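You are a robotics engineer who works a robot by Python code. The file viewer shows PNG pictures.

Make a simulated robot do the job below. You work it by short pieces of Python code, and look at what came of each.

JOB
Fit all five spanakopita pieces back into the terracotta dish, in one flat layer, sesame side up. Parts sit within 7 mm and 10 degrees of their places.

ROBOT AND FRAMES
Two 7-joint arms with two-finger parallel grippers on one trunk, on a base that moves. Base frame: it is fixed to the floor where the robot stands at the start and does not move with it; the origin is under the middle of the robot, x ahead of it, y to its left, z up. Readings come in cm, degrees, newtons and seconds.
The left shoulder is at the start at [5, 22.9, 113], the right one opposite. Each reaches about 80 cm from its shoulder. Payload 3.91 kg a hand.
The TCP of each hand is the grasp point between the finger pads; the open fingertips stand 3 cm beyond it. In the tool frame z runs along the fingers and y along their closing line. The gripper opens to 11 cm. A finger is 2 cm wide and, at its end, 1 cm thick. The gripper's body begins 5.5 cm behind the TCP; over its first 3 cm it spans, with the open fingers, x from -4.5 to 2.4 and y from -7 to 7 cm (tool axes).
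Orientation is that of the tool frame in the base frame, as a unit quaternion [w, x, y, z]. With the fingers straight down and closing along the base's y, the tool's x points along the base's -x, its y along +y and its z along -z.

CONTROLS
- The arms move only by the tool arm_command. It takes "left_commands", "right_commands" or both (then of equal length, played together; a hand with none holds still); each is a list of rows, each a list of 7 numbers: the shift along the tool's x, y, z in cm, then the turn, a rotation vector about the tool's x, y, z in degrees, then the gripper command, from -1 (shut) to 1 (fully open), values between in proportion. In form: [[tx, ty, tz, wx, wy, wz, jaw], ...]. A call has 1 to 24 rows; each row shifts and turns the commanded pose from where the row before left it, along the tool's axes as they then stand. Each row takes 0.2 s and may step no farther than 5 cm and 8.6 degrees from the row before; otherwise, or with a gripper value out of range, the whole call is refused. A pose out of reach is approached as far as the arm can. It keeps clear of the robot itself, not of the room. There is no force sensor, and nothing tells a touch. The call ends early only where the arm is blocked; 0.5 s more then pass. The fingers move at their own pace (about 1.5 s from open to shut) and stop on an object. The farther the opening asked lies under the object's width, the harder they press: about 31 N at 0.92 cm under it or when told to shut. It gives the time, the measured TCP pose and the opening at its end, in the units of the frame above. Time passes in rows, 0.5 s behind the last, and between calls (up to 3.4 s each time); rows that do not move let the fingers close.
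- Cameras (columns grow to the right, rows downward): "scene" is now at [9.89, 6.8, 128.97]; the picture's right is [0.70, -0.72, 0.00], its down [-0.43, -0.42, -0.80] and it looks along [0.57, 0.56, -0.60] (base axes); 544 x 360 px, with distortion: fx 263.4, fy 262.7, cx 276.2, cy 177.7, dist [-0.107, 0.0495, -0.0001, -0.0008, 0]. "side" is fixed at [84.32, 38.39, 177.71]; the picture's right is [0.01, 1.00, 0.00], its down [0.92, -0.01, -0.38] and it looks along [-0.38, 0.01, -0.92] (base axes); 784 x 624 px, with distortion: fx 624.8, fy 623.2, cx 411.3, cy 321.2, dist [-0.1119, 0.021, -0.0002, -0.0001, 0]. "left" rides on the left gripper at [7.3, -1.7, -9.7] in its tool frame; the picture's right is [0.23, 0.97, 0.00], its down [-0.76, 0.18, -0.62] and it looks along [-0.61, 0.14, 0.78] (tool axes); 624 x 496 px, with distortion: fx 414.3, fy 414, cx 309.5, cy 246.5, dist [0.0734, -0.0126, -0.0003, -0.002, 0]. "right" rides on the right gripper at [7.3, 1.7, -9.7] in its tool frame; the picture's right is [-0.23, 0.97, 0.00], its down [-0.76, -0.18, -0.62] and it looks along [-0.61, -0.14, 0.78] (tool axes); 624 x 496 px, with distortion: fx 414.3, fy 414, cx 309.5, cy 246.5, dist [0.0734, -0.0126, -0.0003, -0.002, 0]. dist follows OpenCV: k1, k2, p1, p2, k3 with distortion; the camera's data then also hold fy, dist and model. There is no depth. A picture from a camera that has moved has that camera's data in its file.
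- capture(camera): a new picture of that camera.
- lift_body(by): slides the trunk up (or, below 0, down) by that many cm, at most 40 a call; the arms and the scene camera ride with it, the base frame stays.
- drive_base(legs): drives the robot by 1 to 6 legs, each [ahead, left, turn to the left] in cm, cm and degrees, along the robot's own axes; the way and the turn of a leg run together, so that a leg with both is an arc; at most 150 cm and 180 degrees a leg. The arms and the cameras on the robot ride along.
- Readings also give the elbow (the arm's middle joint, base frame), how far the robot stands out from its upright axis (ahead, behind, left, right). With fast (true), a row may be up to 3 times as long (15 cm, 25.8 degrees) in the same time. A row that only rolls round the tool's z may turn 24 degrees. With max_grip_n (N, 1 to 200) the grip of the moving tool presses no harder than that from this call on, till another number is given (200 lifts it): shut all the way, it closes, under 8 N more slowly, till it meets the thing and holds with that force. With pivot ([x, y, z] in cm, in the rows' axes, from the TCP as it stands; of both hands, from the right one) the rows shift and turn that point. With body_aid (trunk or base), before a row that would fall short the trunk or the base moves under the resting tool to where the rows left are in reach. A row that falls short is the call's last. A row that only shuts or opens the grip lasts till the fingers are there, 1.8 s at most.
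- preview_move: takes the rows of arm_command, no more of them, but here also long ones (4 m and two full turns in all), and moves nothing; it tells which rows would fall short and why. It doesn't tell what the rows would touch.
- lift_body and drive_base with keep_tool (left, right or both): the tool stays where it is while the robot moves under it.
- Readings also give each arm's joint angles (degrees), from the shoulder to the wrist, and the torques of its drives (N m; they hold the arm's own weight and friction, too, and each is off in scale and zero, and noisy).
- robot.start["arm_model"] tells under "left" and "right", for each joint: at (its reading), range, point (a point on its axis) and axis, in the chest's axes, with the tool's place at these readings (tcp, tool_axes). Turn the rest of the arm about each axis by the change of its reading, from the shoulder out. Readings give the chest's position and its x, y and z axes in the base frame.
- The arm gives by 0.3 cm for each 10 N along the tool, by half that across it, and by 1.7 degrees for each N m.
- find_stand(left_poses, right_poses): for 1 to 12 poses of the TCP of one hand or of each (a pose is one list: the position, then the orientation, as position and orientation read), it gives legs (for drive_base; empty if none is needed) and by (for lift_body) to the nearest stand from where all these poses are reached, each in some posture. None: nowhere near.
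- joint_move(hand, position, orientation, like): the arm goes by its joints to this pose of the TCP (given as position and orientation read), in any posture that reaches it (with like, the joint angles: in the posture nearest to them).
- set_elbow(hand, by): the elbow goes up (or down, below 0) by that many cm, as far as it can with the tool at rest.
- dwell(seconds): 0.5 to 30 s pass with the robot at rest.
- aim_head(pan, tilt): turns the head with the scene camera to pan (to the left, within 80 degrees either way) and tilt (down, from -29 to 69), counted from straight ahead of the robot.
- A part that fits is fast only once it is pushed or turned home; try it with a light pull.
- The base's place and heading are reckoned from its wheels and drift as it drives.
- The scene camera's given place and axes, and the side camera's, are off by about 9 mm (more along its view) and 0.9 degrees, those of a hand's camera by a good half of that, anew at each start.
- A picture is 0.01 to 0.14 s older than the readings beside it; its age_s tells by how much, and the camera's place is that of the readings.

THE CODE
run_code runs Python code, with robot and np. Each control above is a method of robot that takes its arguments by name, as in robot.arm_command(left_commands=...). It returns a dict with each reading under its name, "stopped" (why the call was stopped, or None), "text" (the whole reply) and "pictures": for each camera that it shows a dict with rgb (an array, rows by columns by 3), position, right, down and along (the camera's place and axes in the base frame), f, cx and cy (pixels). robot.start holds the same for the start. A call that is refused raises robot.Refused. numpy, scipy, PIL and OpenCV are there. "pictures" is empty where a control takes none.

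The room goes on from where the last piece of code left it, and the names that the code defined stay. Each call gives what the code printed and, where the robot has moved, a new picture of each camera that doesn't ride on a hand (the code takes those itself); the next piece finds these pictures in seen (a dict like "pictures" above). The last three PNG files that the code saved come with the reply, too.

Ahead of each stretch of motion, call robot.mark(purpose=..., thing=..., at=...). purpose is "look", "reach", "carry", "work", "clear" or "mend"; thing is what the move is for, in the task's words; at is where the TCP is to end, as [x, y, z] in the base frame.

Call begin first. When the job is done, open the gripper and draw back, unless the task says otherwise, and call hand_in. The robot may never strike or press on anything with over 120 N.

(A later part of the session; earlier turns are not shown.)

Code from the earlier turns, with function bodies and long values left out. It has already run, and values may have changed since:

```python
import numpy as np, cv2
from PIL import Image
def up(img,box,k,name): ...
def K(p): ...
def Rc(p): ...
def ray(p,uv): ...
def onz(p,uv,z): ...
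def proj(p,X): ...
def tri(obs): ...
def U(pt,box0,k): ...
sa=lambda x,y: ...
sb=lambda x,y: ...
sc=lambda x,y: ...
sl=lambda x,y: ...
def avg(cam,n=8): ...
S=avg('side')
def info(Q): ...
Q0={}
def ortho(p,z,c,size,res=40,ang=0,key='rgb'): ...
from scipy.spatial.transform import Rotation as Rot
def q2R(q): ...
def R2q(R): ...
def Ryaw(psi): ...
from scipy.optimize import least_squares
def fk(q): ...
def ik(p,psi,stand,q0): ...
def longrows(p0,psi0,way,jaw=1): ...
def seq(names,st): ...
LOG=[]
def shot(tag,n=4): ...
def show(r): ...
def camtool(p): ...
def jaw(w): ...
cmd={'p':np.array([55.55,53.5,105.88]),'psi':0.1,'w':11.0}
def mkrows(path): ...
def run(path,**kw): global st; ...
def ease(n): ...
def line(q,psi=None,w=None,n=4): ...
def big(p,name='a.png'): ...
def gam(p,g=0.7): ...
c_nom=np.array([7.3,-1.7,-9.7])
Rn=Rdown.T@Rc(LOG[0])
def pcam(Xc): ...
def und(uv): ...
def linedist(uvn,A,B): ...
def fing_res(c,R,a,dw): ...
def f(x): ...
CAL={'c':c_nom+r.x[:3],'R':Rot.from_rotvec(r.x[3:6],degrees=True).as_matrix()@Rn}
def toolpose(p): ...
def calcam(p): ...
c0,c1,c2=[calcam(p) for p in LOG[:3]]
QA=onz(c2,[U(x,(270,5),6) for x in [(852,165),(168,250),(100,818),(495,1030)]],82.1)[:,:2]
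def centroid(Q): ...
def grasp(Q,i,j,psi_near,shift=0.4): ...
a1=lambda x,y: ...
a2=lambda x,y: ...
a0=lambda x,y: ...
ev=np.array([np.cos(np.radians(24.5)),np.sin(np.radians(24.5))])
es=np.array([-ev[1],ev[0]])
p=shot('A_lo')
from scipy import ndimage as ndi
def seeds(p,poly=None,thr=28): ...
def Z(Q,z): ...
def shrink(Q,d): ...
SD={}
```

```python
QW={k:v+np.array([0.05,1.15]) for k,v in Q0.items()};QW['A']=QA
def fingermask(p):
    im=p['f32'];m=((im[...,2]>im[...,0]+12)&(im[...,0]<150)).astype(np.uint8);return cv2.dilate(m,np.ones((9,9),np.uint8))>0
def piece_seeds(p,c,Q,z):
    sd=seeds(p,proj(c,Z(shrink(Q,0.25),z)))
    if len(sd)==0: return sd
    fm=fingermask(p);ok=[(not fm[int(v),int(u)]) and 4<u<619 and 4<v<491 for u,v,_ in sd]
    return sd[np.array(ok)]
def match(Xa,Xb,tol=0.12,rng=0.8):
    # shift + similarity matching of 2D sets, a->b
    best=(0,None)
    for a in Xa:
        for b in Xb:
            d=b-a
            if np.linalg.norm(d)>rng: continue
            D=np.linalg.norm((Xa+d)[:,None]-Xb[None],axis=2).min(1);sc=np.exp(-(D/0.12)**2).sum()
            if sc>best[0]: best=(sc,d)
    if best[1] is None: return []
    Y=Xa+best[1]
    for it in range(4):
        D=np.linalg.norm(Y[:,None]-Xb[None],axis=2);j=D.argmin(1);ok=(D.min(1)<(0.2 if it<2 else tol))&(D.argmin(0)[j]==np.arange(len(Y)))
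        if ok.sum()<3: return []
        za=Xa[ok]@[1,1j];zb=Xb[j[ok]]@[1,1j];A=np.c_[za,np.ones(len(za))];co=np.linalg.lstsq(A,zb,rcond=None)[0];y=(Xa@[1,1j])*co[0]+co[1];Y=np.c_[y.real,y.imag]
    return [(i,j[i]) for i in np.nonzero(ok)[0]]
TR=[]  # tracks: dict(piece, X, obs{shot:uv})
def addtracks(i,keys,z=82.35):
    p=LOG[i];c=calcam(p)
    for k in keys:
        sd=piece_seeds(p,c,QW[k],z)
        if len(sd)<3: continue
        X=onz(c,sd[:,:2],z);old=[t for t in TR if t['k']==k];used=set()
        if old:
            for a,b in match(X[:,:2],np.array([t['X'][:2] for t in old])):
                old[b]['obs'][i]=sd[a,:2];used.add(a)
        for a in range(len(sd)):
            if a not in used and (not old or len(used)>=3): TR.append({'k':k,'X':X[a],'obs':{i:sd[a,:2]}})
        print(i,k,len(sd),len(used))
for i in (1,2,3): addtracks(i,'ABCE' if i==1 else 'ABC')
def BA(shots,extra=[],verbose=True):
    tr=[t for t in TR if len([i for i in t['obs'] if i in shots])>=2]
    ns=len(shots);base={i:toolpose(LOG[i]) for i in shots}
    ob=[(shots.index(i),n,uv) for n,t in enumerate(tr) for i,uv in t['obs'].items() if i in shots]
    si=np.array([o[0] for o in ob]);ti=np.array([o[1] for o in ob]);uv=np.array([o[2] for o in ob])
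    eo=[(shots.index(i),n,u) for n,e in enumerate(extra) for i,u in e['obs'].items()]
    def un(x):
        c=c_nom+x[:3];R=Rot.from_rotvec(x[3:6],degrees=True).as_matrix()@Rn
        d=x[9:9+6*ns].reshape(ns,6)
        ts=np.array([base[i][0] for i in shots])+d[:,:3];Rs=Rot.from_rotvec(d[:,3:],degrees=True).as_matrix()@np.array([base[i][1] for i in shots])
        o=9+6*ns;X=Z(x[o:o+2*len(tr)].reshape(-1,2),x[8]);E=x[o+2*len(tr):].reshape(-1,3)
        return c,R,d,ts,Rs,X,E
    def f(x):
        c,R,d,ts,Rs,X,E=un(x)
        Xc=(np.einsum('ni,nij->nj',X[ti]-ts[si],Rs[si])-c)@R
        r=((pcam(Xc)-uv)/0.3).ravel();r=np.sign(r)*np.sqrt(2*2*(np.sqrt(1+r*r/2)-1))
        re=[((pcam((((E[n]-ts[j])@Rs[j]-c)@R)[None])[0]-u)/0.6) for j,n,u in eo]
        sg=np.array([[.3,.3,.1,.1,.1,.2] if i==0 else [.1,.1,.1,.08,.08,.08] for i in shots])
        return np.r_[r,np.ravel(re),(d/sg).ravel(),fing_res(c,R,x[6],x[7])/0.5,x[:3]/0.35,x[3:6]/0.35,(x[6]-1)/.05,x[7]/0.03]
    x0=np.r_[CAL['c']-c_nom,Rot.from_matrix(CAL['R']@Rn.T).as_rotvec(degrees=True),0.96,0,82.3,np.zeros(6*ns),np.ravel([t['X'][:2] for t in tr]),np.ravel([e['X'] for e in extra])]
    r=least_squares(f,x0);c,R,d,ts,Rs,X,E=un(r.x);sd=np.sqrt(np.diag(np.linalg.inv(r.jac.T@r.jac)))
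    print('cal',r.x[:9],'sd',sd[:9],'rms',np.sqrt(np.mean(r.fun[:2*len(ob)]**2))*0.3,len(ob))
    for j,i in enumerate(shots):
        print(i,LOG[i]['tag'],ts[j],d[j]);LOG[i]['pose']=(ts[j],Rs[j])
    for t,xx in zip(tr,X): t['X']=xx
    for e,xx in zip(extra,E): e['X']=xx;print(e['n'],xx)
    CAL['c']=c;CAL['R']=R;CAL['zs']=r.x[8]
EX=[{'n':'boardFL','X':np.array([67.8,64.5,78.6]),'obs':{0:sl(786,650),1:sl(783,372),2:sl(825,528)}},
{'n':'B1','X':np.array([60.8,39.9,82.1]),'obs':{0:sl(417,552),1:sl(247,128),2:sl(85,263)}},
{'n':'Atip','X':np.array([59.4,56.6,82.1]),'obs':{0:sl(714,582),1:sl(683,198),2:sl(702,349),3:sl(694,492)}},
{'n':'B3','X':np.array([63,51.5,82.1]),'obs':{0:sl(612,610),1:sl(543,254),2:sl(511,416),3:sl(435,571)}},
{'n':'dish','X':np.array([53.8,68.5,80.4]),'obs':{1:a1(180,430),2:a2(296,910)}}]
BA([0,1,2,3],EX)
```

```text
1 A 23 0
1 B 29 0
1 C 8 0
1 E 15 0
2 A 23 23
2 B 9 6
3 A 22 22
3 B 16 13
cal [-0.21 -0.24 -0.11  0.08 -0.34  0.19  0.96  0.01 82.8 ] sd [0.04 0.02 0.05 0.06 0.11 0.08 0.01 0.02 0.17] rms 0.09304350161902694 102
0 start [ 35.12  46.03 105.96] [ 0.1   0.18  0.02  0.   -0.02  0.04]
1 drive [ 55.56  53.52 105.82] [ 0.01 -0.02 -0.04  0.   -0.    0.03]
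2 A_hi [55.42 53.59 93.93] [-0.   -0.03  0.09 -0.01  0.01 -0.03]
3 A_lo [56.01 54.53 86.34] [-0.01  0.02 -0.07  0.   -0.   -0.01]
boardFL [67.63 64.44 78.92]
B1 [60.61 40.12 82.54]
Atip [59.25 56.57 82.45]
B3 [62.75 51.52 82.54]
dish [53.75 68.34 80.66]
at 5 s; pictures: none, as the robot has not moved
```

```python
def samp(im,uv):
    return cv2.remap(im,uv[...,0].astype(np.float32),uv[...,1].astype(np.float32),cv2.INTER_CUBIC,borderMode=cv2.BORDER_REPLICATE)
def bodymask():
    m=np.zeros((496,624),np.uint8);cv2.fillPoly(m,[np.array([[0,268],[100,277],[312,310],[624,362],[624,496],[0,496]])],1);return m>0
BM=bodymask()
def edgepts(c,A,B,out,rng=4,wv=(0.3,0.9,-0.5),t0=0.15,t1=0.85,step=3,mask=None,sign=1,minc=6):
    # edge where the colour score falls towards 'out'
    a,b=proj(c,[A,B]);n=max(3,int(np.linalg.norm(a-b)*(t1-t0)/step));n=min(n,60)
    X=A+(B-A)*np.linspace(t0,t1,n)[:,None];uv=proj(c,X);tg=proj(c,X+(B-A)*0.01)-uv;tg/=np.linalg.norm(tg,axis=1,keepdims=True)
    nr=np.c_[-tg[:,1],tg[:,0]];nr*=np.sign(((proj(c,X+out*0.1)-uv)*nr).sum(1))[:,None]
    ss=np.arange(-rng-1,rng+1.01,0.25);sc=np.ascontiguousarray((c['f32']@np.array(wv,np.float32))*sign,dtype=np.float32)
    pr=np.mean([samp(sc,uv[:,None]+ss[None,:,None]*nr[:,None]+k*tg[:,None]) for k in(-1,0,1)],0)
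    g=-ndi.gaussian_filter1d(pr,2.5,axis=1,order=1,mode='nearest')*4
    res=[];H,W=sc.shape
    for i in range(n):
        j=4+np.argmax(g[i,4:-4])
        if j<=4 or j>=len(ss)-5 or g[i,j]<minc: continue
        dd=0.5*(g[i,j-1]-g[i,j+1])/(g[i,j-1]-2*g[i,j]+g[i,j+1]);q=uv[i]+(ss[j]+0.25*dd)*nr[i]
        if not(3<q[0]<W-4 and 3<q[1]<H-4): continue
        if mask is not None and (mask[int(q[1]),int(q[0])] or mask[int(np.clip(uv[i,1],0,H-1)),int(np.clip(uv[i,0],0,W-1))]): continue
        res.append(q)
    return np.array(res).reshape(-1,2)
def normals(Q):
    e=np.roll(Q,-1,0)-Q;e=e/np.linalg.norm(e,axis=1,keepdims=True);return e,np.c_[e[:,1],-e[:,0]]
def collect(c,Q,zt,zb,rng=4,rr=0.15,mask=None,skip=(),**kw):
    e,n=normals(Q);out=[]
    for i in range(4):
        if i in skip: continue
        dist=(c['position'][:2]-Q[i])@n[i];top=dist<0
        if not top and dist<1.5: continue
        z=zt-rr*0.5 if top else zb+0.05
        A=np.r_[Q[i],z];B=np.r_[Q[(i+1)%4],z]
        uv=edgepts(c,A,B,np.r_[n[i],0],rng,mask=mask,**kw)
        if len(uv)>=3: out.append(dict(c=c,i=i,top=top,uv=uv,d=ray(c,uv)))
    return out
def eres(o,Q,zt,zb,rr):
    e,n=normals(Q);i=o['i'];P=np.r_[Q[i]-n[i]*rr,zt-rr if o['top'] else zb+rr]
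    m=np.cross(o['d'],np.r_[e[i],0]);m/=np.linalg.norm(m,axis=1,keepdims=True);m*=np.sign(m[:,:2]@n[i])[:,None]
    return m@(o['c']['position']-P)-rr
def draw(c,polys,pts=(),box=None,k=3,name='a.png',cols=None):
    im=c['rgb'];H,W=im.shape[:2];box=box or (0,0,W,H);x0,y0,x1,y1=box
    im=cv2.resize(np.ascontiguousarray(im[y0:y1,x0:x1]),None,fx=k,fy=k,interpolation=cv2.INTER_CUBIC)
    T=lambda uv:np.round(((uv-[x0,y0]+.5)*k-.5)*16).astype(np.int32)
    for n,P in enumerate(polys):
        P=np.array(P);D=np.concatenate([P[i]+(P[(i+1)%len(P)]-P[i])*np.linspace(0,1,10)[:,None] for i in range(len(P))])
        cv2.polylines(im,[T(proj(c,D))],True,(cols[n] if cols else (0,255,255)),1,cv2.LINE_AA,4)
    for uv in pts:
        for q in T(np.array(uv)): cv2.circle(im,tuple(int(v) for v in q),24,(255,0,0),-1,cv2.LINE_AA,4)
    Image.fromarray(im).save(name)
def hmask(p): return fingermask(p)|BM
c3=calcam(LOG[3])
QA=onz(c3,[sl(875,128),sl(538,157),sl(514,412),sl(697,496)],82.5)[:,:2]
zt,zb=82.5,78.9
for it in range(2):
    O=sum([collect(calcam(LOG[i]),QA,zt,zb,mask=hmask(LOG[i]),rng=5-2*it) for i in (0,1,2,3)],[])
    def f(x):
        Q=x[:8].reshape(4,2);return np.r_[np.concatenate([eres(o,Q,x[8],x[9],0.15)/(np.linalg.norm(o['c']['position']-[55,55,82])/414*0.5) for o in O]),(x[8]-82.5)/.3,(x[9]-78.9)/.3]
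    r=least_squares(f,np.r_[QA.ravel(),zt,zb],loss='soft_l1');QA=r.x[:8].reshape(4,2);zt,zb=r.x[8:]
print(QA,zt,zb,info(QA))
for o in O: e=eres(o,QA,zt,zb,.15);print(o['c']['tag'],o['i'],o['top'],len(e),e.mean().round(3),e.std().round(3))
draw(c3,[Z(QA,zt),Z(QA,zb)],[o['uv'] for o in O if o['c']['tag']=='A_lo'],(240,20,460,260),4)
gA=grasp(QA,1,3,0)
```

```text
[[51.47 57.21]
 [53.27 52.12]
 [58.19 52.6 ]
 [59.41 56.68]] 82.49684271553778 79.00176371632517 (array([5.4 , 4.94, 4.26, 7.95]), array([ 66.71, 103.92, 112.16,  77.21]), array([-70.51,   5.57,  73.41, 176.2 ]), np.float64(29.459169071410315))
start 0 False 11 0.004 0.011
start 2 True 8 0.018 0.008
start 3 True 14 0.042 0.006
drive 2 True 12 0.003 0.003
drive 3 True 28 0.013 0.005
A_hi 0 False 24 0.006 0.005
A_hi 2 True 17 -0.008 0.002
A_hi 3 True 37 0.003 0.002
A_lo 0 False 34 -0.002 0.003
A_lo 1 True 30 -0.0 0.008
A_lo 2 True 23 0.002 0.002
A_lo 3 True 49 -0.004 0.004
grasp [55.86 54.65] psi 0.9 width 4.55 max 4.71 along edges 2.63 3.59 of [4.94 7.95] G [55.46 54.83]
at 5 s; pictures: a.png
```

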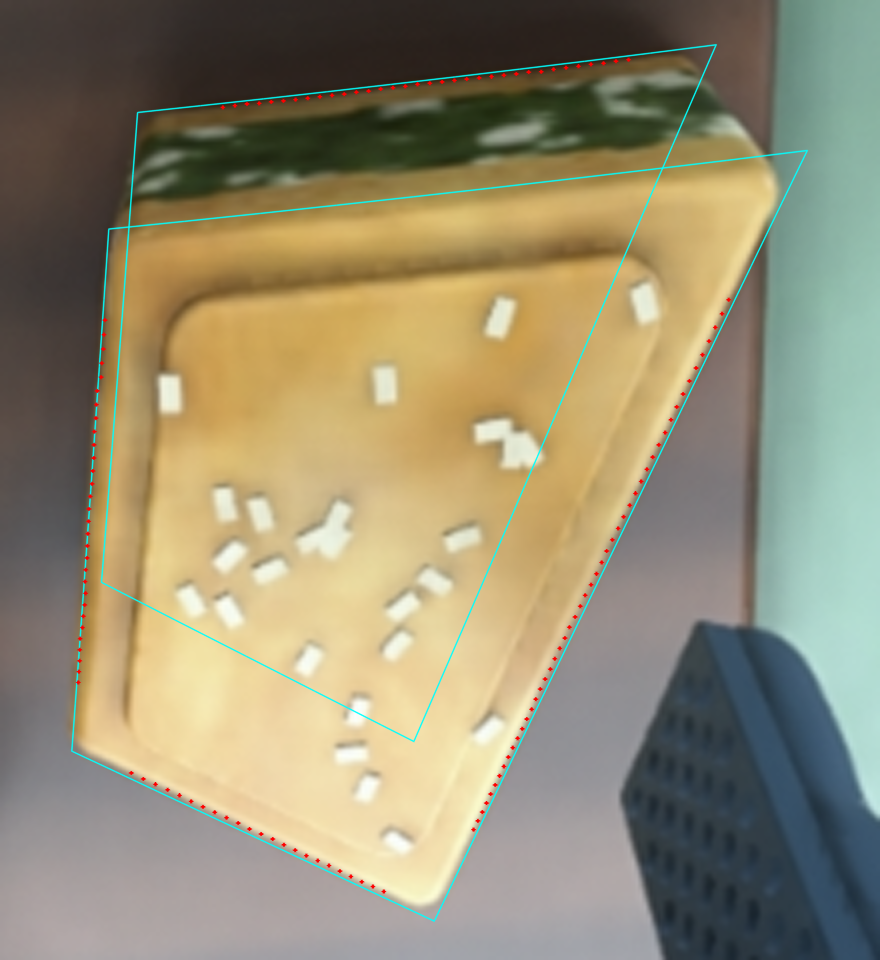

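```python
def sync(p=None):
    p=p or LOG[-1];t,Rt=p.get('pose') or toolpose(p)
    ps=np.degrees(np.arctan2(-Rt[1,0],-Rt[0,0]));ps+=360*np.round((cmd['psi']-ps)/360)
    print('sync',t-cmd['p'],round(ps-cmd['psi'],2),'tilt',np.degrees(Rt[:2,2]))
    cmd['p']=t.copy();cmd['psi']=ps
sync()
path=line([55.86,54.65,84.6],0.9,5.8,2);path.append((path[-1][0],0.9,0))
r=run(path,max_grip_n=8)
p=shot('A_grip');big(p);print(toolpose(p)[0],*camtool(p))
```

```text
sync [-0.04 -0.22  0.04] 0.37 tilt [-0.18  0.06]
stopped None
clock 6.8
left_position [55.95, 54.6, 84.63]
left_orientation [-0.001, -0.005, 1.0, 0.0]
left_grip_width 4.65
left_joint angles [-7.1, 76.2, 0.6, 105.8, 75.1, -87.6, 15.6]
left_elbow [26.48, 60.53, 105.57]
robot x, y, heading [20.27, 7.51, 0.0]
chest position [20.8, 7.47, 113.15]
cmd {'p': array([55.86, 54.65, 84.6 ]), 'psi': 0.9, 'w': 0}
[55.93 54.62 84.64] [ 7.24 -1.63 -9.83] [-32.39 -25.8   73.65]
at 7 s; pictures: scene, side, a.png
```

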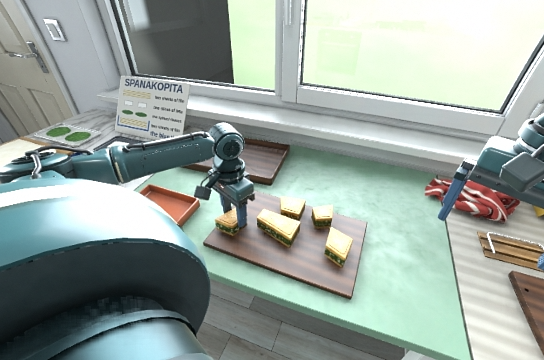

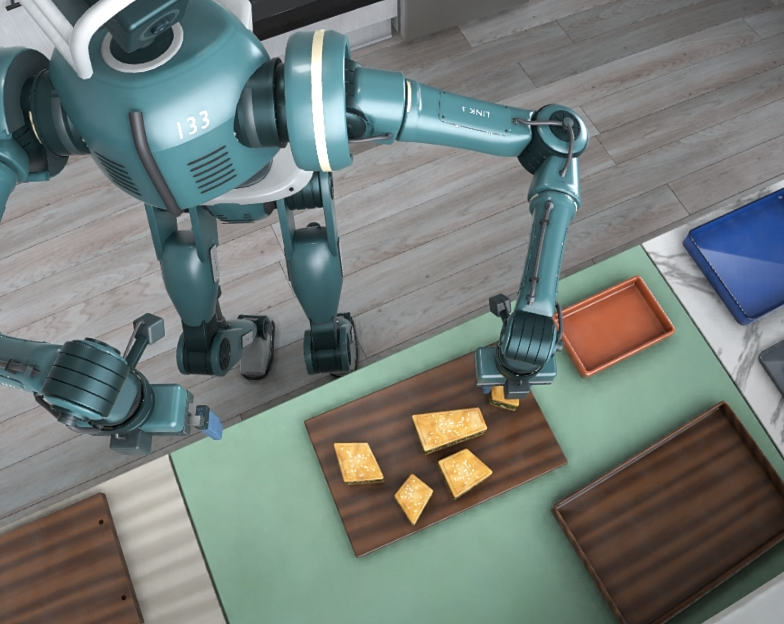

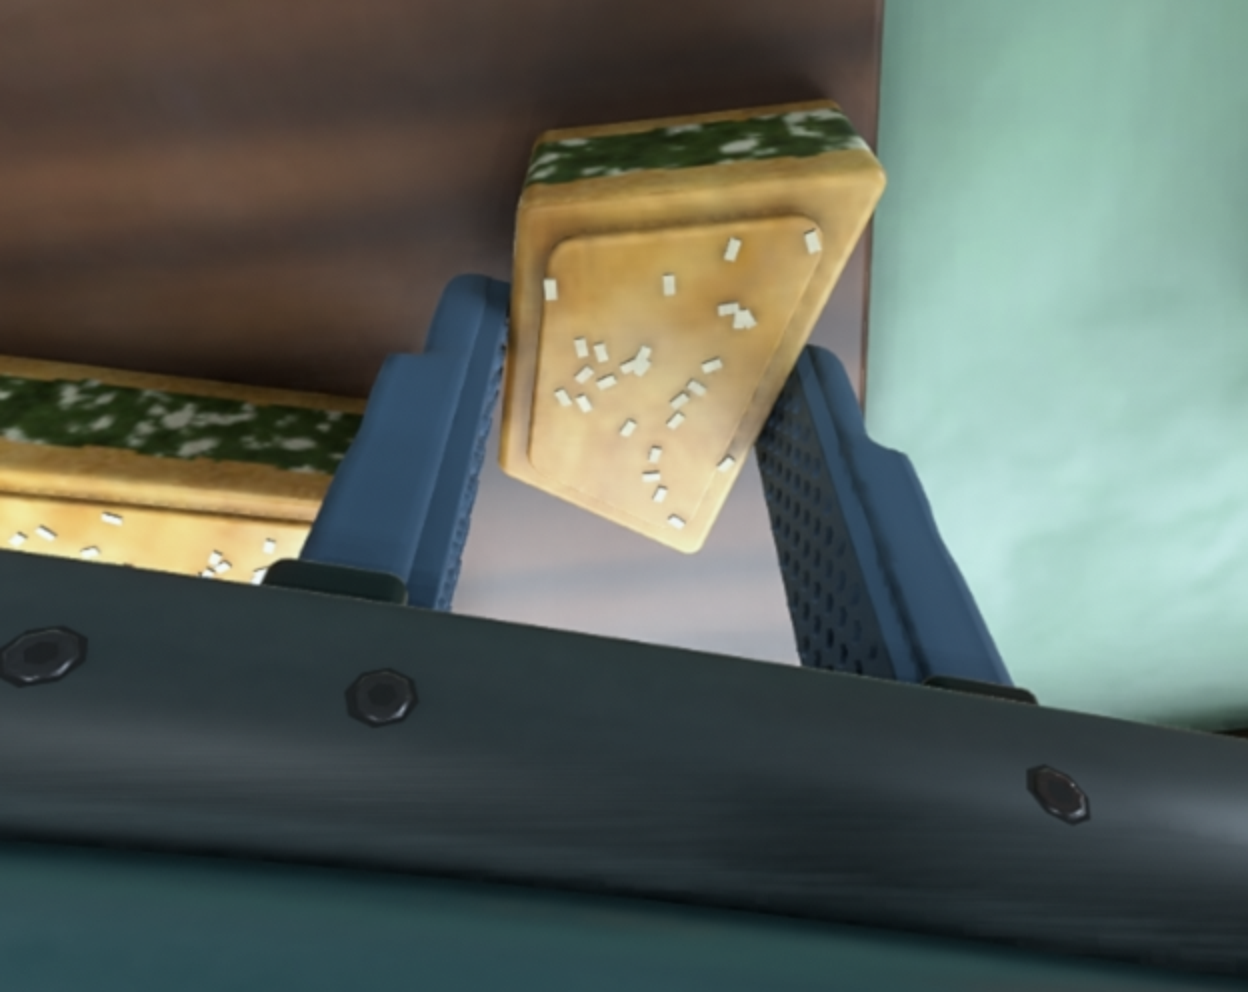

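```python
def movecam(p,x,about=np.array([60,50,82.])):
    dR=Rot.from_rotvec(x[3:6],degrees=True).as_matrix();R=dR@Rc(p);q=dict(p);q.update(position=p['position']+x[:3],right=R[:,0],down=R[:,1],along=R[:,2]);return q,dR
S['tag']='side'
xs=np.array([0,1.15,0.2,0,0,0.]);QW['A']=QA
for k in 'BCDE': QW[k]=Q0[k]+[0.05,1.15]
keys='ABCDE';zt,zb=82.5,79.0
def occl(c,k,zt=82.5,zb=79.0,Qs=None):
    Qs=Qs or QW;m=np.zeros(c['rgb'].shape[:2],np.uint8)
    for j in Qs:
        if j==k: continue
        X=np.r_[Z(Qs[j],zt),Z(Qs[j],zb)]
        cc=(X-c['position'])@Rc(c)
        if (cc[:,2]<1).any() or (np.abs(cc[:,:2]/cc[:,2:])>1.5).any(): continue
        cv2.fillConvexPoly(m,cv2.convexHull(proj(c,X).round().astype(np.int32)),1)
    return cv2.dilate(m,np.ones((5,5),np.uint8))>0
def inview(c,Q,z=82.5):
    cc=(Z(Q,z)-c['position'])@Rc(c);return (cc[:,2]>1).all() and (np.abs(cc[:,:2]/cc[:,2:])<1.4).all()
for it in range(3):
    Sc,_=movecam(S,xs);O=[]
    for k in keys:
        for o in collect(Sc,QW[k],zt,zb,rng=3 if it==0 else 2,mask=occl(Sc,k),step=2):
            if o['top']: o['k']=k;o['side']=1;o['d']=ray(S,o['uv']);O.append(o)
        for i in (0,1,2,3):
            c=calcam(LOG[i])
            if not inview(c,QW[k]): continue
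            for o in collect(c,QW[k],zt,zb,rng=[6,4,3][it],mask=hmask(LOG[i])|occl(c,k)):
                if o['top'] or it>0: o['k']=k;o['side']=0;O.append(o)
    def res(x):
        Qs={k:x[8*j:8*j+8].reshape(4,2) for j,k in enumerate(keys)};Sc,dR=movecam(S,x[42:48]);out=[]
        for o in O:
            oo=dict(o,c=Sc,d=o['d']@dR.T) if o['side'] else o
            e=eres(oo,Qs[o['k']],x[40],x[41],0.15)
            if o['side']: e=e-x[48]
            out.append(e)
        return out
    W=[1/(np.linalg.norm(o['c']['position']-np.r_[QW[o['k']].mean(0),82])/o['c']['f']*(0.4 if o['top'] else 1.0))*min(1,np.sqrt(10/len(o['uv'])))*(0.4 if o['c']['tag']=='start' else 1) for o in O]
    f=lambda x:np.r_[np.concatenate([e*w for e,w in zip(res(x),W)]),(x[40]-82.5)/.05,(x[41]-79)/.1,x[42:45]/[.7,.7,1.5],x[45:48]/.6,x[48]/.05]
    r=least_squares(f,np.r_[np.ravel([QW[k] for k in keys]),zt,zb,xs,0],loss='soft_l1')
    for j,k in enumerate(keys): QW[k]=r.x[8*j:8*j+8].reshape(4,2)
    zt,zb=r.x[40:42];xs=r.x[42:48]
print(r.x[40:])
for k in keys: print(k,*info(QW[k]))
for o,e in zip(O,res(r.x)): print(o['k'],o['i'],o['c']['tag'],o['top'],len(e),e.mean().round(3),e.std().round(3),end=' | ')
Sc,_=movecam(S,xs)
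draw(Sc,[Z(QW[k],zt) for k in keys],[o['uv'] for o in O if o['side']],(320,340,540,540),5)
draw(calcam(LOG[1]),[Z(QW[k],zt) for k in keys]+[Z(QW[k],zb) for k in keys],[o['uv'] for o in O if o['c']['tag']=='drive'],(0,0,400,250),3,'b.png')
```

```text
[82.5  78.98 -0.3   0.24 -1.02  0.54  0.1  -0.35  0.02]
A [5.4  4.93 4.26 7.95] [ 66.69 103.97 112.16  77.18] [-70.46   5.57  73.41 176.23] 29.425691664347596
B [ 6.01 10.3   3.66 10.55] [ 77.02  90.08  89.57 103.33] [  18.74  108.66 -160.91  -84.25] 49.70414065713135
C [5.98 7.   5.41 4.85] [ 89.56  82.22  75.11 113.1 ] [  23.55  121.33 -133.78  -66.89] 32.79708572434038
D [1440.19 6235.99 4814.69    4.11] [-87.37  -8.28  -2.42  98.07] [ 137.36  -34.36  148.06 -130.01] -636849.533709709
E [6.23 6.   6.08 5.16] [ 72.99 102.38  68.89 115.74] [  16.54   94.16 -154.73  -90.47] 32.416011158208676
A 0 side True 11 0.002 0.009 | A 3 side True 16 -0.006 0.025 | A 0 start False 11 -0.006 0.011 | A 2 start True 8 0.018 0.008 | A 3 start True 13 0.042 0.007 | A 2 drive True 12 0.004 0.003 | A 3 drive True 28 0.013 0.004 | A 0 A_hi False 24 0.006 0.005 | A 2 A_hi True 17 -0.007 0.002 | A 3 A_hi True 37 0.003 0.003 | A 0 A_lo False 33 -0.003 0.004 | A 1 A_lo True 30 -0.0 0.008 | A 2 A_lo True 23 0.002 0.002 | A 3 A_lo True 49 -0.004 0.003 | B 2 side True 8 0.015 0.017 | B 3 side True 23 0.003 0.007 | B 0 start True 5 -0.014 0.007 | B 3 start False 20 0.009 0.01 | B 0 drive True 12 -0.0 0.003 | B 1 drive True 28 -0.0 0.009 | B 2 drive False 4 -0.075 0.098 | B 3 drive False 30 0.007 0.005 | B 0 A_hi True 24 0.001 0.002 | B 1 A_hi True 5 0.0 0.002 | B 2 A_hi False 8 -0.04 0.115 | B 3 A_hi False 42 -0.002 0.005 | B 2 A_lo False 5 -0.008 0.014 | B 3 A_lo False 50 -0.003 0.003 | C 2 side True 12 -0.01 0.005 | C 3 side True 10 -0.001 0.005 |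 C 0 drive True 14 0.0 0.004 | C 1 drive True 16 0.001 0.012 | C 2 drive False 13 0.006 0.006 | C 3 drive False 11 0.003 0.006 | C 1 A_hi True 7 -0.001 0.004 | C 2 A_hi False 14 0.012 0.003 | D 0 side True 3 0.006 0.01 | D 3 side True 9 -0.001 0.007 | D 2 drive True 4 0.0 0.002 | D 3 drive False 3 0.01 0.006 | D 0 A_hi False 3 -0.011 0.002 | E 0 side True 14 0.0 0.008 | E 2 side True 13 0.001 0.016 | E 3 side True 12 0.001 0.004 | E 2 start False 4 -0.025 0.008 | E 3 start False 10 0.018 0.006 | E 1 drive True 12 -0.0 0.005 | E 2 drive False 18 -0.011 0.004 | E 3 drive False 13 -0.004 0.004 | E 2 A_hi False 5 0.011 0.004 |
at 7 s; pictures: a.png, b.png
```

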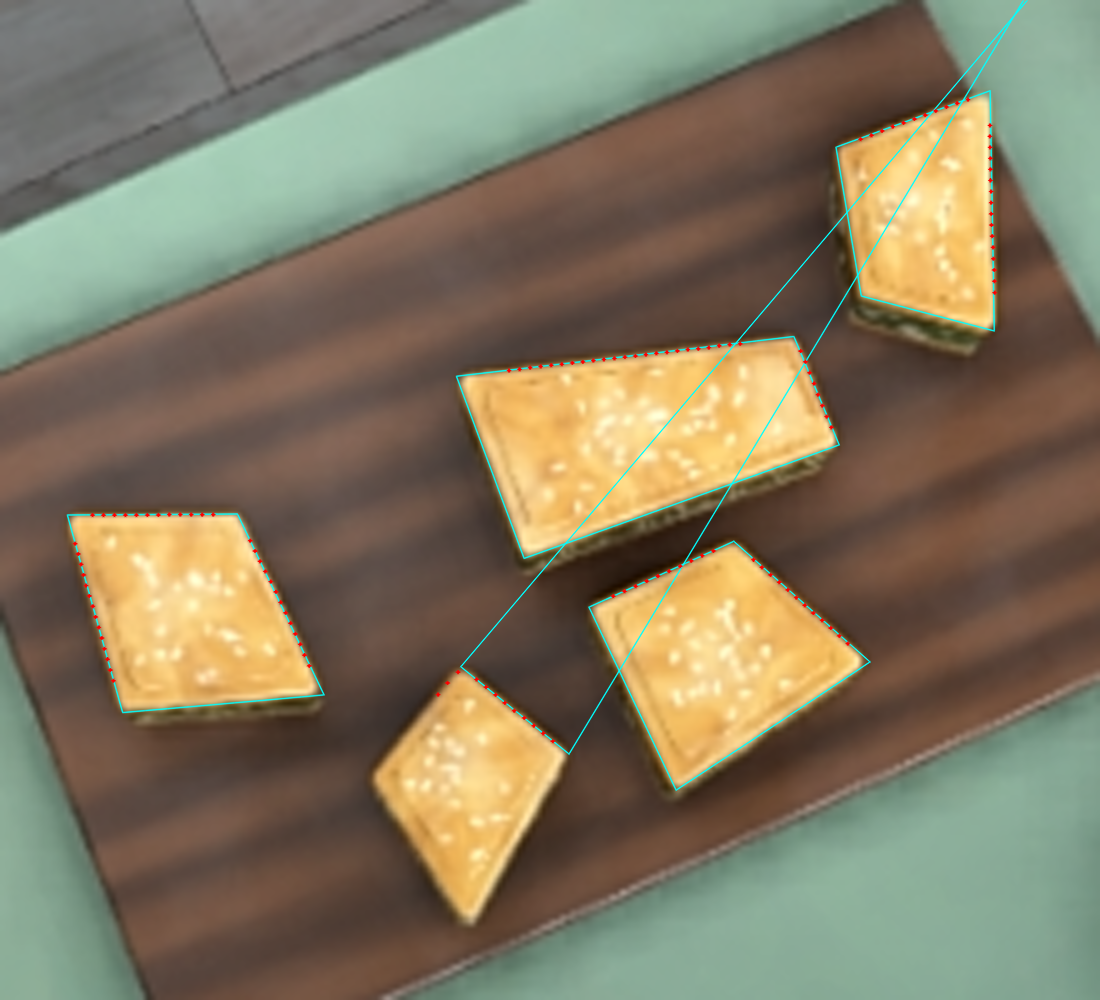

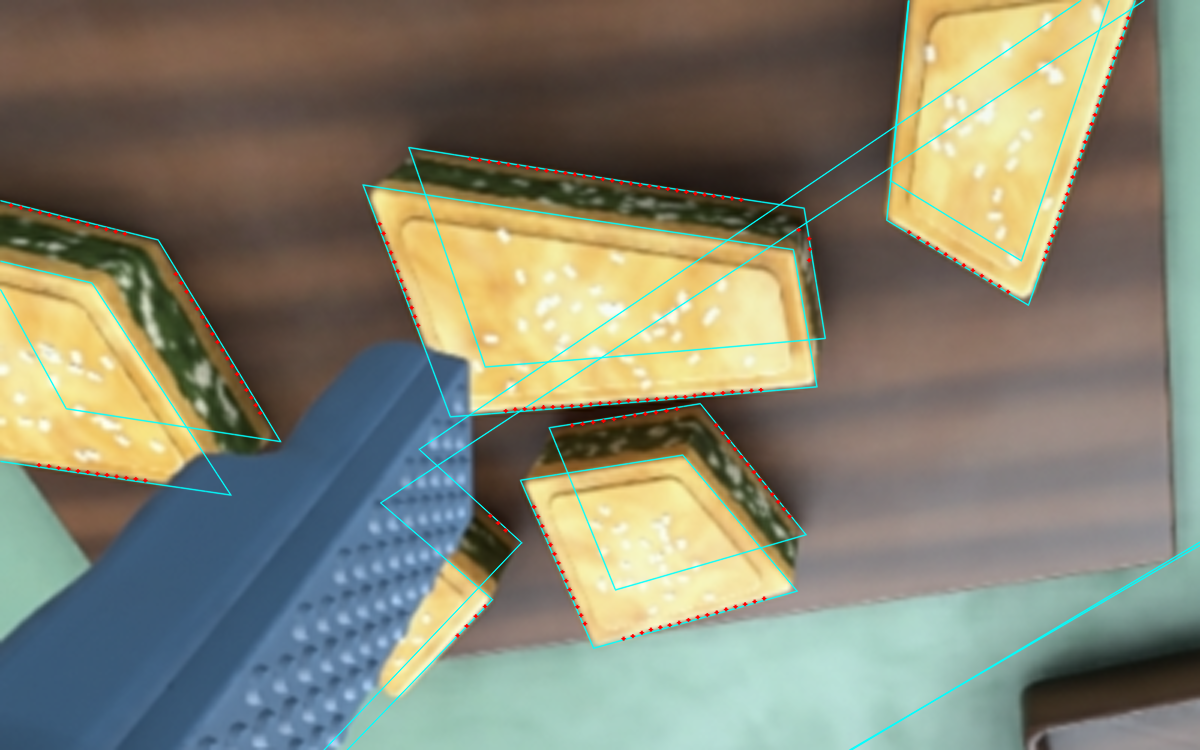

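```python
QW['D']=onz(Sc,[sa(*x) for x in [(461,665),(370,778),(467,930),(570,754)]],82.5)[:,:2];print(info(QW['D']))
def rot2(a): a=np.radians(a);return np.array([[np.cos(a),-np.sin(a)],[np.sin(a),np.cos(a)]])
def tf(Q,x): return Q@rot2(x[2]).T+x[:2]
# piece frames: centroid at the origin, axes as they lie on the board
G0={k:centroid(QW[k]) for k in keys};SH={k:QW[k]-G0[k] for k in keys}
# dish frame: x along the long side, long piece at +x
walls=[('B',1,0),('B',0,1),('B',2,3),('E',0,1),('D',0,1),('D',3,2),('C',0,2),('C',3,3),('A',3,3)]
WN=np.array([[1,0],[0,-1],[-1,0],[0,1.]])
pairs=[('B',3,'E',1),('B',3,'A',2),('E',2,'A',1),('E',3,'D',1),('D',2,'C',1),('C',2,'A',0)]
def gaps(Qs,Ld,Wd):
    out={}
    for k,i,w in walls:
        if k in Qs: out[f'{k}{i}w']=[Ld/2,Wd/2][w%2]-Qs[k][[i,(i+1)%4]]@WN[w]
    for k,i,l,j in pairs:
        if k in Qs and l in Qs:
            if info(Qs[k])[0][i]<info(Qs[l])[0][j]: k,i,l,j=l,j,k,i
            e,n=normals(Qs[k]);out[f'{k}{i}{l}{j}']=(Qs[l][[j,(j+1)%4]]-Qs[k][i])@n[i]
    return out
X0={'B':[5.7,-.4,-18.7],'E':[-0.3,-2.3,-16.5],'D':[-5.7,-2.8,39.8],'C':[-5.2,2.3,246.9],'A':[1.3,2.8,3.8]}
def f(x):
    Qs={k:tf(SH[k],x[3*j:3*j+3]) for j,k in enumerate(keys)};g=gaps(Qs,x[15],x[16])
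    return np.concatenate([v-(0 if n.endswith('w') else x[17]) for n,v in g.items()])
r=least_squares(f,np.r_[np.ravel([X0[k] for k in keys]),16.4,10.3,0]);print(r.x[:15].reshape(5,3),r.x[15:],r.fun)
NOM={k:r.x[3*j:3*j+3] for j,k in enumerate(keys)}
im=ortho(Sc,80.65,(45,74.4),(24,18),45,ang=114)
Image.fromarray(im).save('a.png')
```

```text
(array([4.28, 5.22, 5.92, 4.16]), array([ 89.59, 108.02,  64.18,  98.21]), array([ -39.97,   32.01,  147.83, -130.38]), np.float64(22.82726906474818))
[[  0.75   3.01   3.59]
 [  5.98  -0.42 -18.56]
 [ -5.52   2.24 246.81]
 [ -5.83  -2.75  40.43]
 [ -0.06  -2.46 -16.6 ]] [16.88 10.29  0.19] [-0.01  0.01 -0.01  0.01 -0.02  0.01  0.01  0.01 -0.03  0.01 -0.01 -0.01 -0.01  0.03 -0.01 -0.02  0.03  0.01 -0.03  0.01  0.02  0.   -0.01  0.03 -0.04  0.01
 -0.02 -0.01  0.01  0.02]
at 7 s; pictures: a.png
```

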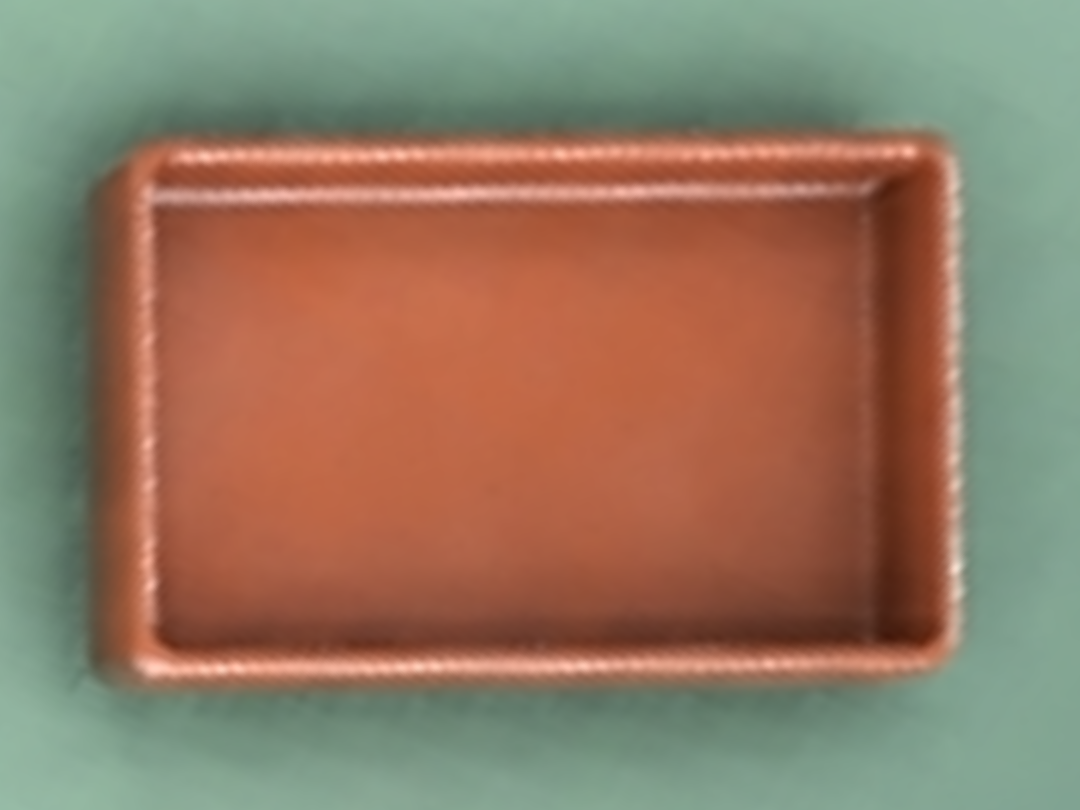

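```python
DISH=np.array([44.99,74.6,114.6])
def comp(a,b): return np.r_[tf(np.array(b[:2])[None],a)[0],a[2]+b[2]]
def inv(a): return np.r_[-rot2(-a[2])@a[:2],-a[2]]
def ramp(t,a,b,k=0.25):
    # trapezoid speed profile
    u=np.clip((t-a)/(b-a),0,1);v=1/(1-k)
    return np.where(u<k,v*u*u/(2*k),np.where(u>1-k,1-v*(1-u)**2/(2*k),v*(u-k/2)))
def arc(q,psi,w,zc,lead=2,tail=0,n=None,wrow=0):
    p0=cmd['p'];q=np.array(q,float);dps=psi-cmd['psi'];dist=np.linalg.norm((q-p0)[:2])
    m=int(np.ceil(max(abs(dps)/8.3/0.85,dist/3.6/0.75,3)));n=lead+m+tail
    assert n<=24,n
    t=np.arange(1,n+1.);a=ramp(t,lead-0.7,n-tail);b=ramp(t,lead,n-tail,0.15)
    up_=ramp(t,0,lead+max(2,(zc-p0[2])/2.5),0.3);dn=ramp(t,n-tail-max(3,(zc-q[2])/1.5),n,0.3)
    return [(np.r_[p0[:2]+(q-p0)[:2]*a[i],p0[2]+(zc-p0[2])*up_[i]+(q[2]-zc)*dn[i]],cmd['psi']+dps*b[i],w if i>=wrow else cmd['w']) for i in range(n)]
def chk(path):
    rows=np.array(mkrows(path));print(len(rows),'max step',np.linalg.norm(rows[:,:3],axis=1).max().round(2),np.abs(rows[:,5]).max().round(2),robot.preview_move(left_commands=rows.tolist())['text'])
sync()
hand=np.r_[cmd['p'][:2],cmd['psi']]
inh=comp(inv(hand),np.r_[G0['A'],0]);goal=comp(comp(DISH,NOM['A']),inv(inh));print(inh,goal)
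back=goal[:2]+(cmd['p'][:2]-goal[:2])*0.16
path=arc([*back,92.5],goal[2],0,92.5,lead=2)
for x in path: print(x[0],round(x[1],1))
chk(path)
robot.mark(purpose='carry',thing='first spanakopita piece',at=[float(goal[0]),float(goal[1]),83.9])
r=run(path)
p=shot('A_c1');big(p);print(toolpose(p)[0],*camtool(p))
```

```text
sync [ 0.07 -0.03  0.04] -0.1 tilt [-0.15 -0.11]
[-0.46  0.22 -0.8 ] [ 41.91  74.54 118.99]
[55.93 54.62 85.35] 0.8
[55.88 54.69 87.32] 0.8
[55.64 55.03 89.5 ] 2.4
[55.19 55.65 91.57] 7.2
[54.55 56.57 92.49] 14.9
[53.72 57.75 92.5 ] 23.1
[52.83 59.01 92.5 ] 31.3
[51.94 60.27 92.5 ] 39.4
[51.06 61.53 92.5 ] 47.6
[50.17 62.8  92.5 ] 55.8
[49.28 64.06 92.5 ] 64.0
[48.4  65.32 92.5 ] 72.2
[47.51 66.58 92.5 ] 80.3
[46.62 67.84 92.5 ] 88.5
[45.75 69.07 92.5 ] 96.7
[45.05 70.07 92.5 ] 104.9
[44.55 70.78 92.5 ] 112.6
[44.25 71.21 92.5 ] 117.4
[44.15 71.35 92.5 ] 119.0
19 max step 2.22 8.18 every row is in reach
stopped None
clock 11.1
left_position [44.22, 71.67, 92.49]
left_orientation [-0.003, 0.861, -0.509, -0.001]
left_grip_width 4.65
left_joint angles [-42.3, 63.7, 62.5, 92.4, 70.5, -106.7, 96.7]
left_elbow [17.87, 58.97, 103.1]
robot x, y, heading [20.27, 7.51, 0.0]
chest position [20.8, 7.48, 113.11]
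cmd {'p': array([44.15, 71.35, 92.5 ]), 'psi': np.float64(118.99089744949087), 'w': 0}
[44.26 71.65 92.44] [ 7.26 -1.72 -9.72] [-32.46 -25.7   73.84]
at 11 s; pictures: scene, side, a.png
```

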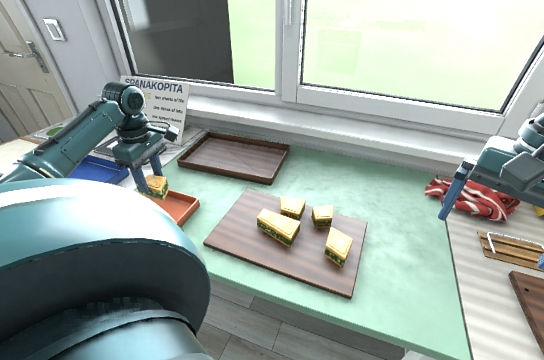

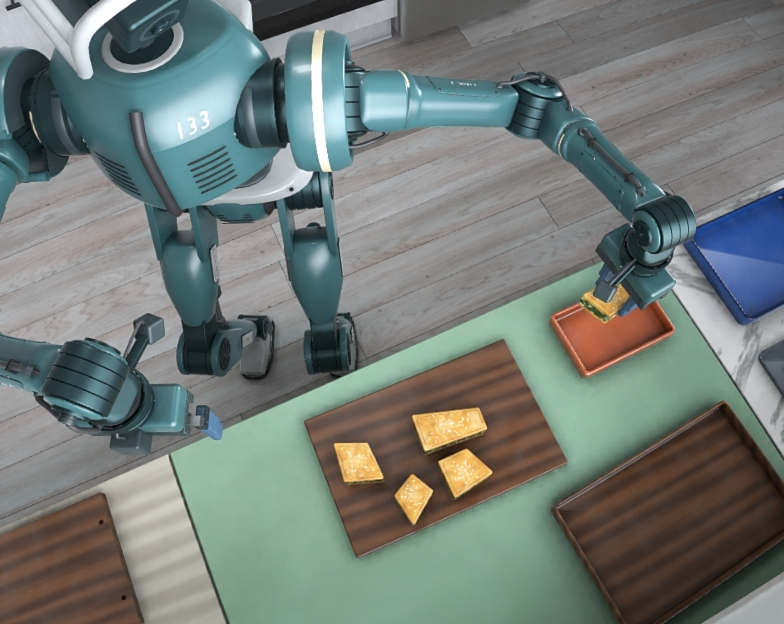

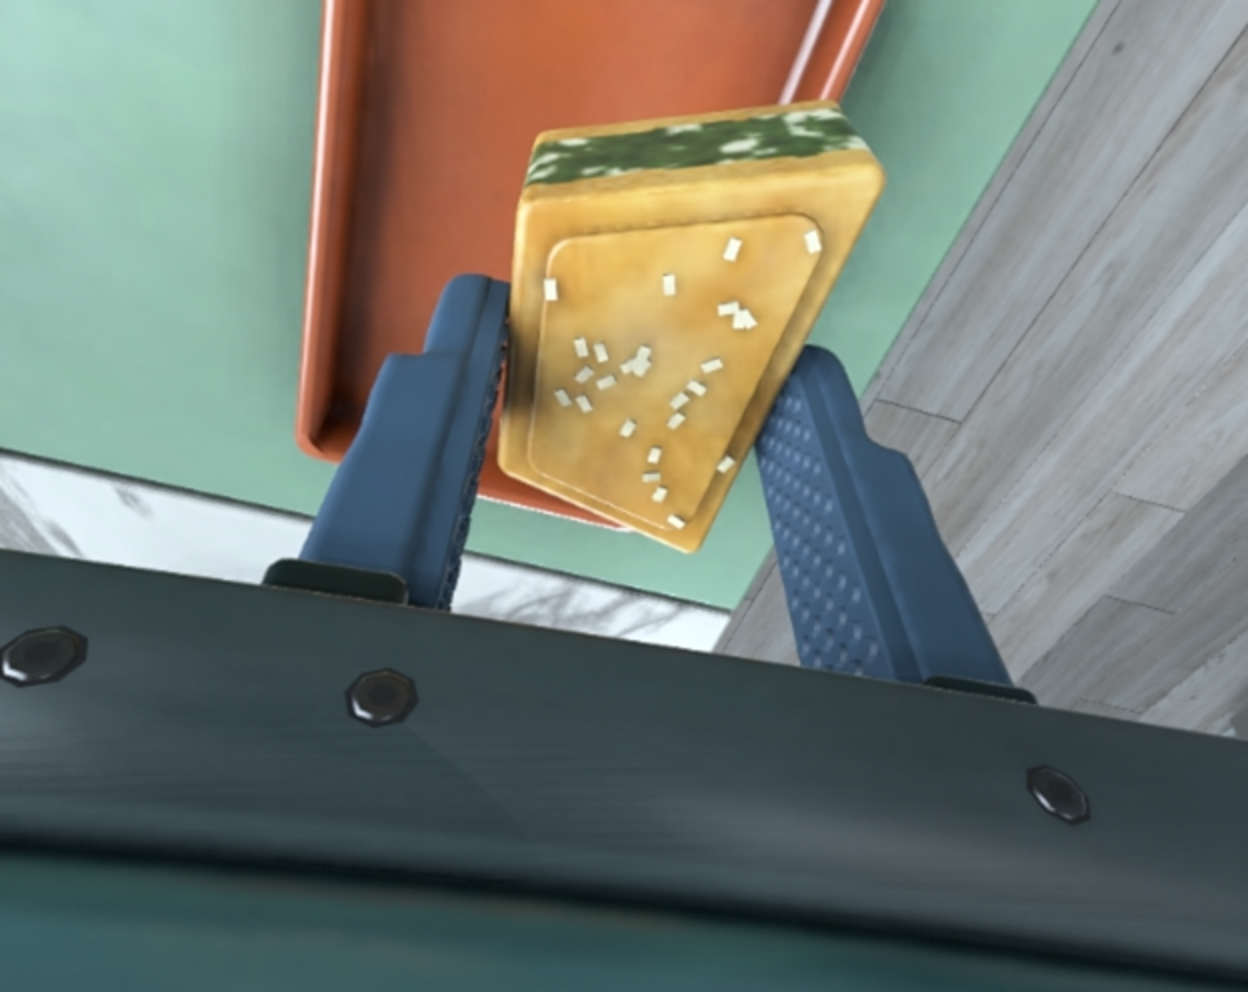

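```python
def rect(D,Lx,Wy): return tf(np.array([[Lx,-Wy],[Lx,Wy],[-Lx,Wy],[-Lx,-Wy]])/2,D)  # edge0 +x, edge1 +y, edge2 -x, edge3 -y
def piecemask(p):
    im=p['f32'];m=((im[...,1]>0.62*im[...,0])&(im[...,2]<0.72*im[...,1])&(im[...,0]>70)).astype(np.uint8)
    m=cv2.morphologyEx(m,cv2.MORPH_OPEN,np.ones((5,5),np.uint8));m=cv2.morphologyEx(m,cv2.MORPH_CLOSE,np.ones((21,21),np.uint8));return cv2.dilate(m,np.ones((11,11),np.uint8))>0
DP={'Lo':18.5,'Wo':11.9,'zr':80.65,'rr':0.2}
def dish_obs(c,D,rng,mask=None):
    Q=rect(D,DP['Lo'],DP['Wo']);e,n=normals(Q);out=[]
    for i in range(4):
        if (c['position'][:2]-Q[i])@n[i]>0: continue
        A=np.r_[Q[i],DP['zr']-.1];B=np.r_[Q[(i+1)%4],DP['zr']-.1]
        # keep the part in view
        ts=np.linspace(0.06,0.94,45);cc=(A+(B-A)*ts[:,None]-c['position'])@Rc(c);ok=(cc[:,2]>1)&(np.abs(cc[:,0]/cc[:,2])<0.8)&(np.abs(cc[:,1]/cc[:,2])<0.65)
        if ok.sum()<3: continue
        A,B=A+(B-A)*ts[ok][0],A+(B-A)*ts[ok][-1]
        uv=edgepts(c,A,B,np.r_[n[i],0],rng,wv=(1,-0.7,0),t0=0,t1=1,mask=mask,minc=5)
        if len(uv)>=4: out.append(dict(c=c,i=i,top=True,uv=uv,d=ray(c,uv)))
    return out
def fitdish(shots,rngs=(7,4,3)):
    global DISH
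    for rng in rngs:
        O=[]
        for i in shots: 
            for o in dish_obs(calcam(LOG[i]),DISH,rng,hmask(LOG[i])|piecemask(LOG[i])): o['j']=shots.index(i);O.append(o)
        for o in dish_obs(Sc,DISH,min(rng,3)): o['j']=len(shots);O.append(o)
        def res(x):
            Q=rect(x[:3],x[3],x[4]);d=x[6:].reshape(-1,3)
            return [eres(dict(o,c={'position':o['c']['position']+d[o['j']]}),Q,x[5],0,DP['rr']) for o in O]
        W=[1/(np.linalg.norm(o['c']['position']-[45,74,80])/o['c']['f']*0.5)*min(1,np.sqrt(10/len(o['uv']))) for o in O]
        sg=np.array([[.1,.1,.1] if i in(0,1) else [.06]*3 for i in shots]+[[.15,.15,.3]]).ravel()
        r=least_squares(lambda x:np.r_[np.concatenate([e*w for e,w in zip(res(x),W)]),x[6:]/sg,(x[5]-80.65)/.3],np.r_[DISH,DP['Lo'],DP['Wo'],DP['zr'],np.zeros(len(sg))],loss='soft_l1')
        DISH=r.x[:3];DP['Lo'],DP['Wo'],DP['zr']=r.x[3:6]
    print(DISH,DP,np.sqrt(np.diag(np.linalg.inv(r.jac.T@r.jac)))[:6]);print(r.x[6:].reshape(-1,3))
    for o,e in zip(O,res(r.x)): print(o['c']['tag'],o['i'],len(e),e.mean().round(3),e.std().round(3),end=' | ')
    return O
O=fitdish([0,1,2,5])
c=calcam(LOG[5])
draw(c,[Z(rect(DISH,DP['Lo'],DP['Wo']),DP['zr']),Z(rect(DISH,17.4,10.8),DP['zr']),Z(rect(DISH,17.4,10.8),78.2)],[o['uv'] for o in O if o['c']['tag']=='A_c1'],(130,0,470,290),4)
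up(LOG[5]['rgb'],(140,0,220,60),12,'b.png');up(LOG[5]['rgb'],(370,0,450,60),12,'c.png')
```

```text
[ 53.94  54.3  113.8 ] {'Lo': np.float64(62.73003500669812), 'Wo': np.float64(11.706901246650686), 'zr': np.float64(80.69154334876059), 'rr': 0.2} [0.15 0.2  0.12 0.28 0.44 0.3 ]
[[ 0.    0.   -0.  ]
 [ 0.   -0.    0.  ]
 [-0.   -0.   -0.  ]
 [-0.   -0.   -0.  ]
 [ 0.    0.   -0.04]]
start 3 7 -0.003 0.026 | side 0 19 0.0 0.029 | side 1 49 -0.033 0.223 | side 2 20 0.002 0.07 | code17:44: RuntimeWarning: invalid value encountered in cast
  T=lambda uv:np.round(((uv-[x0,y0]+.5)*k-.5)*16).astype(np.int32)
at 11 s; pictures: a.png, b.png, c.png
```

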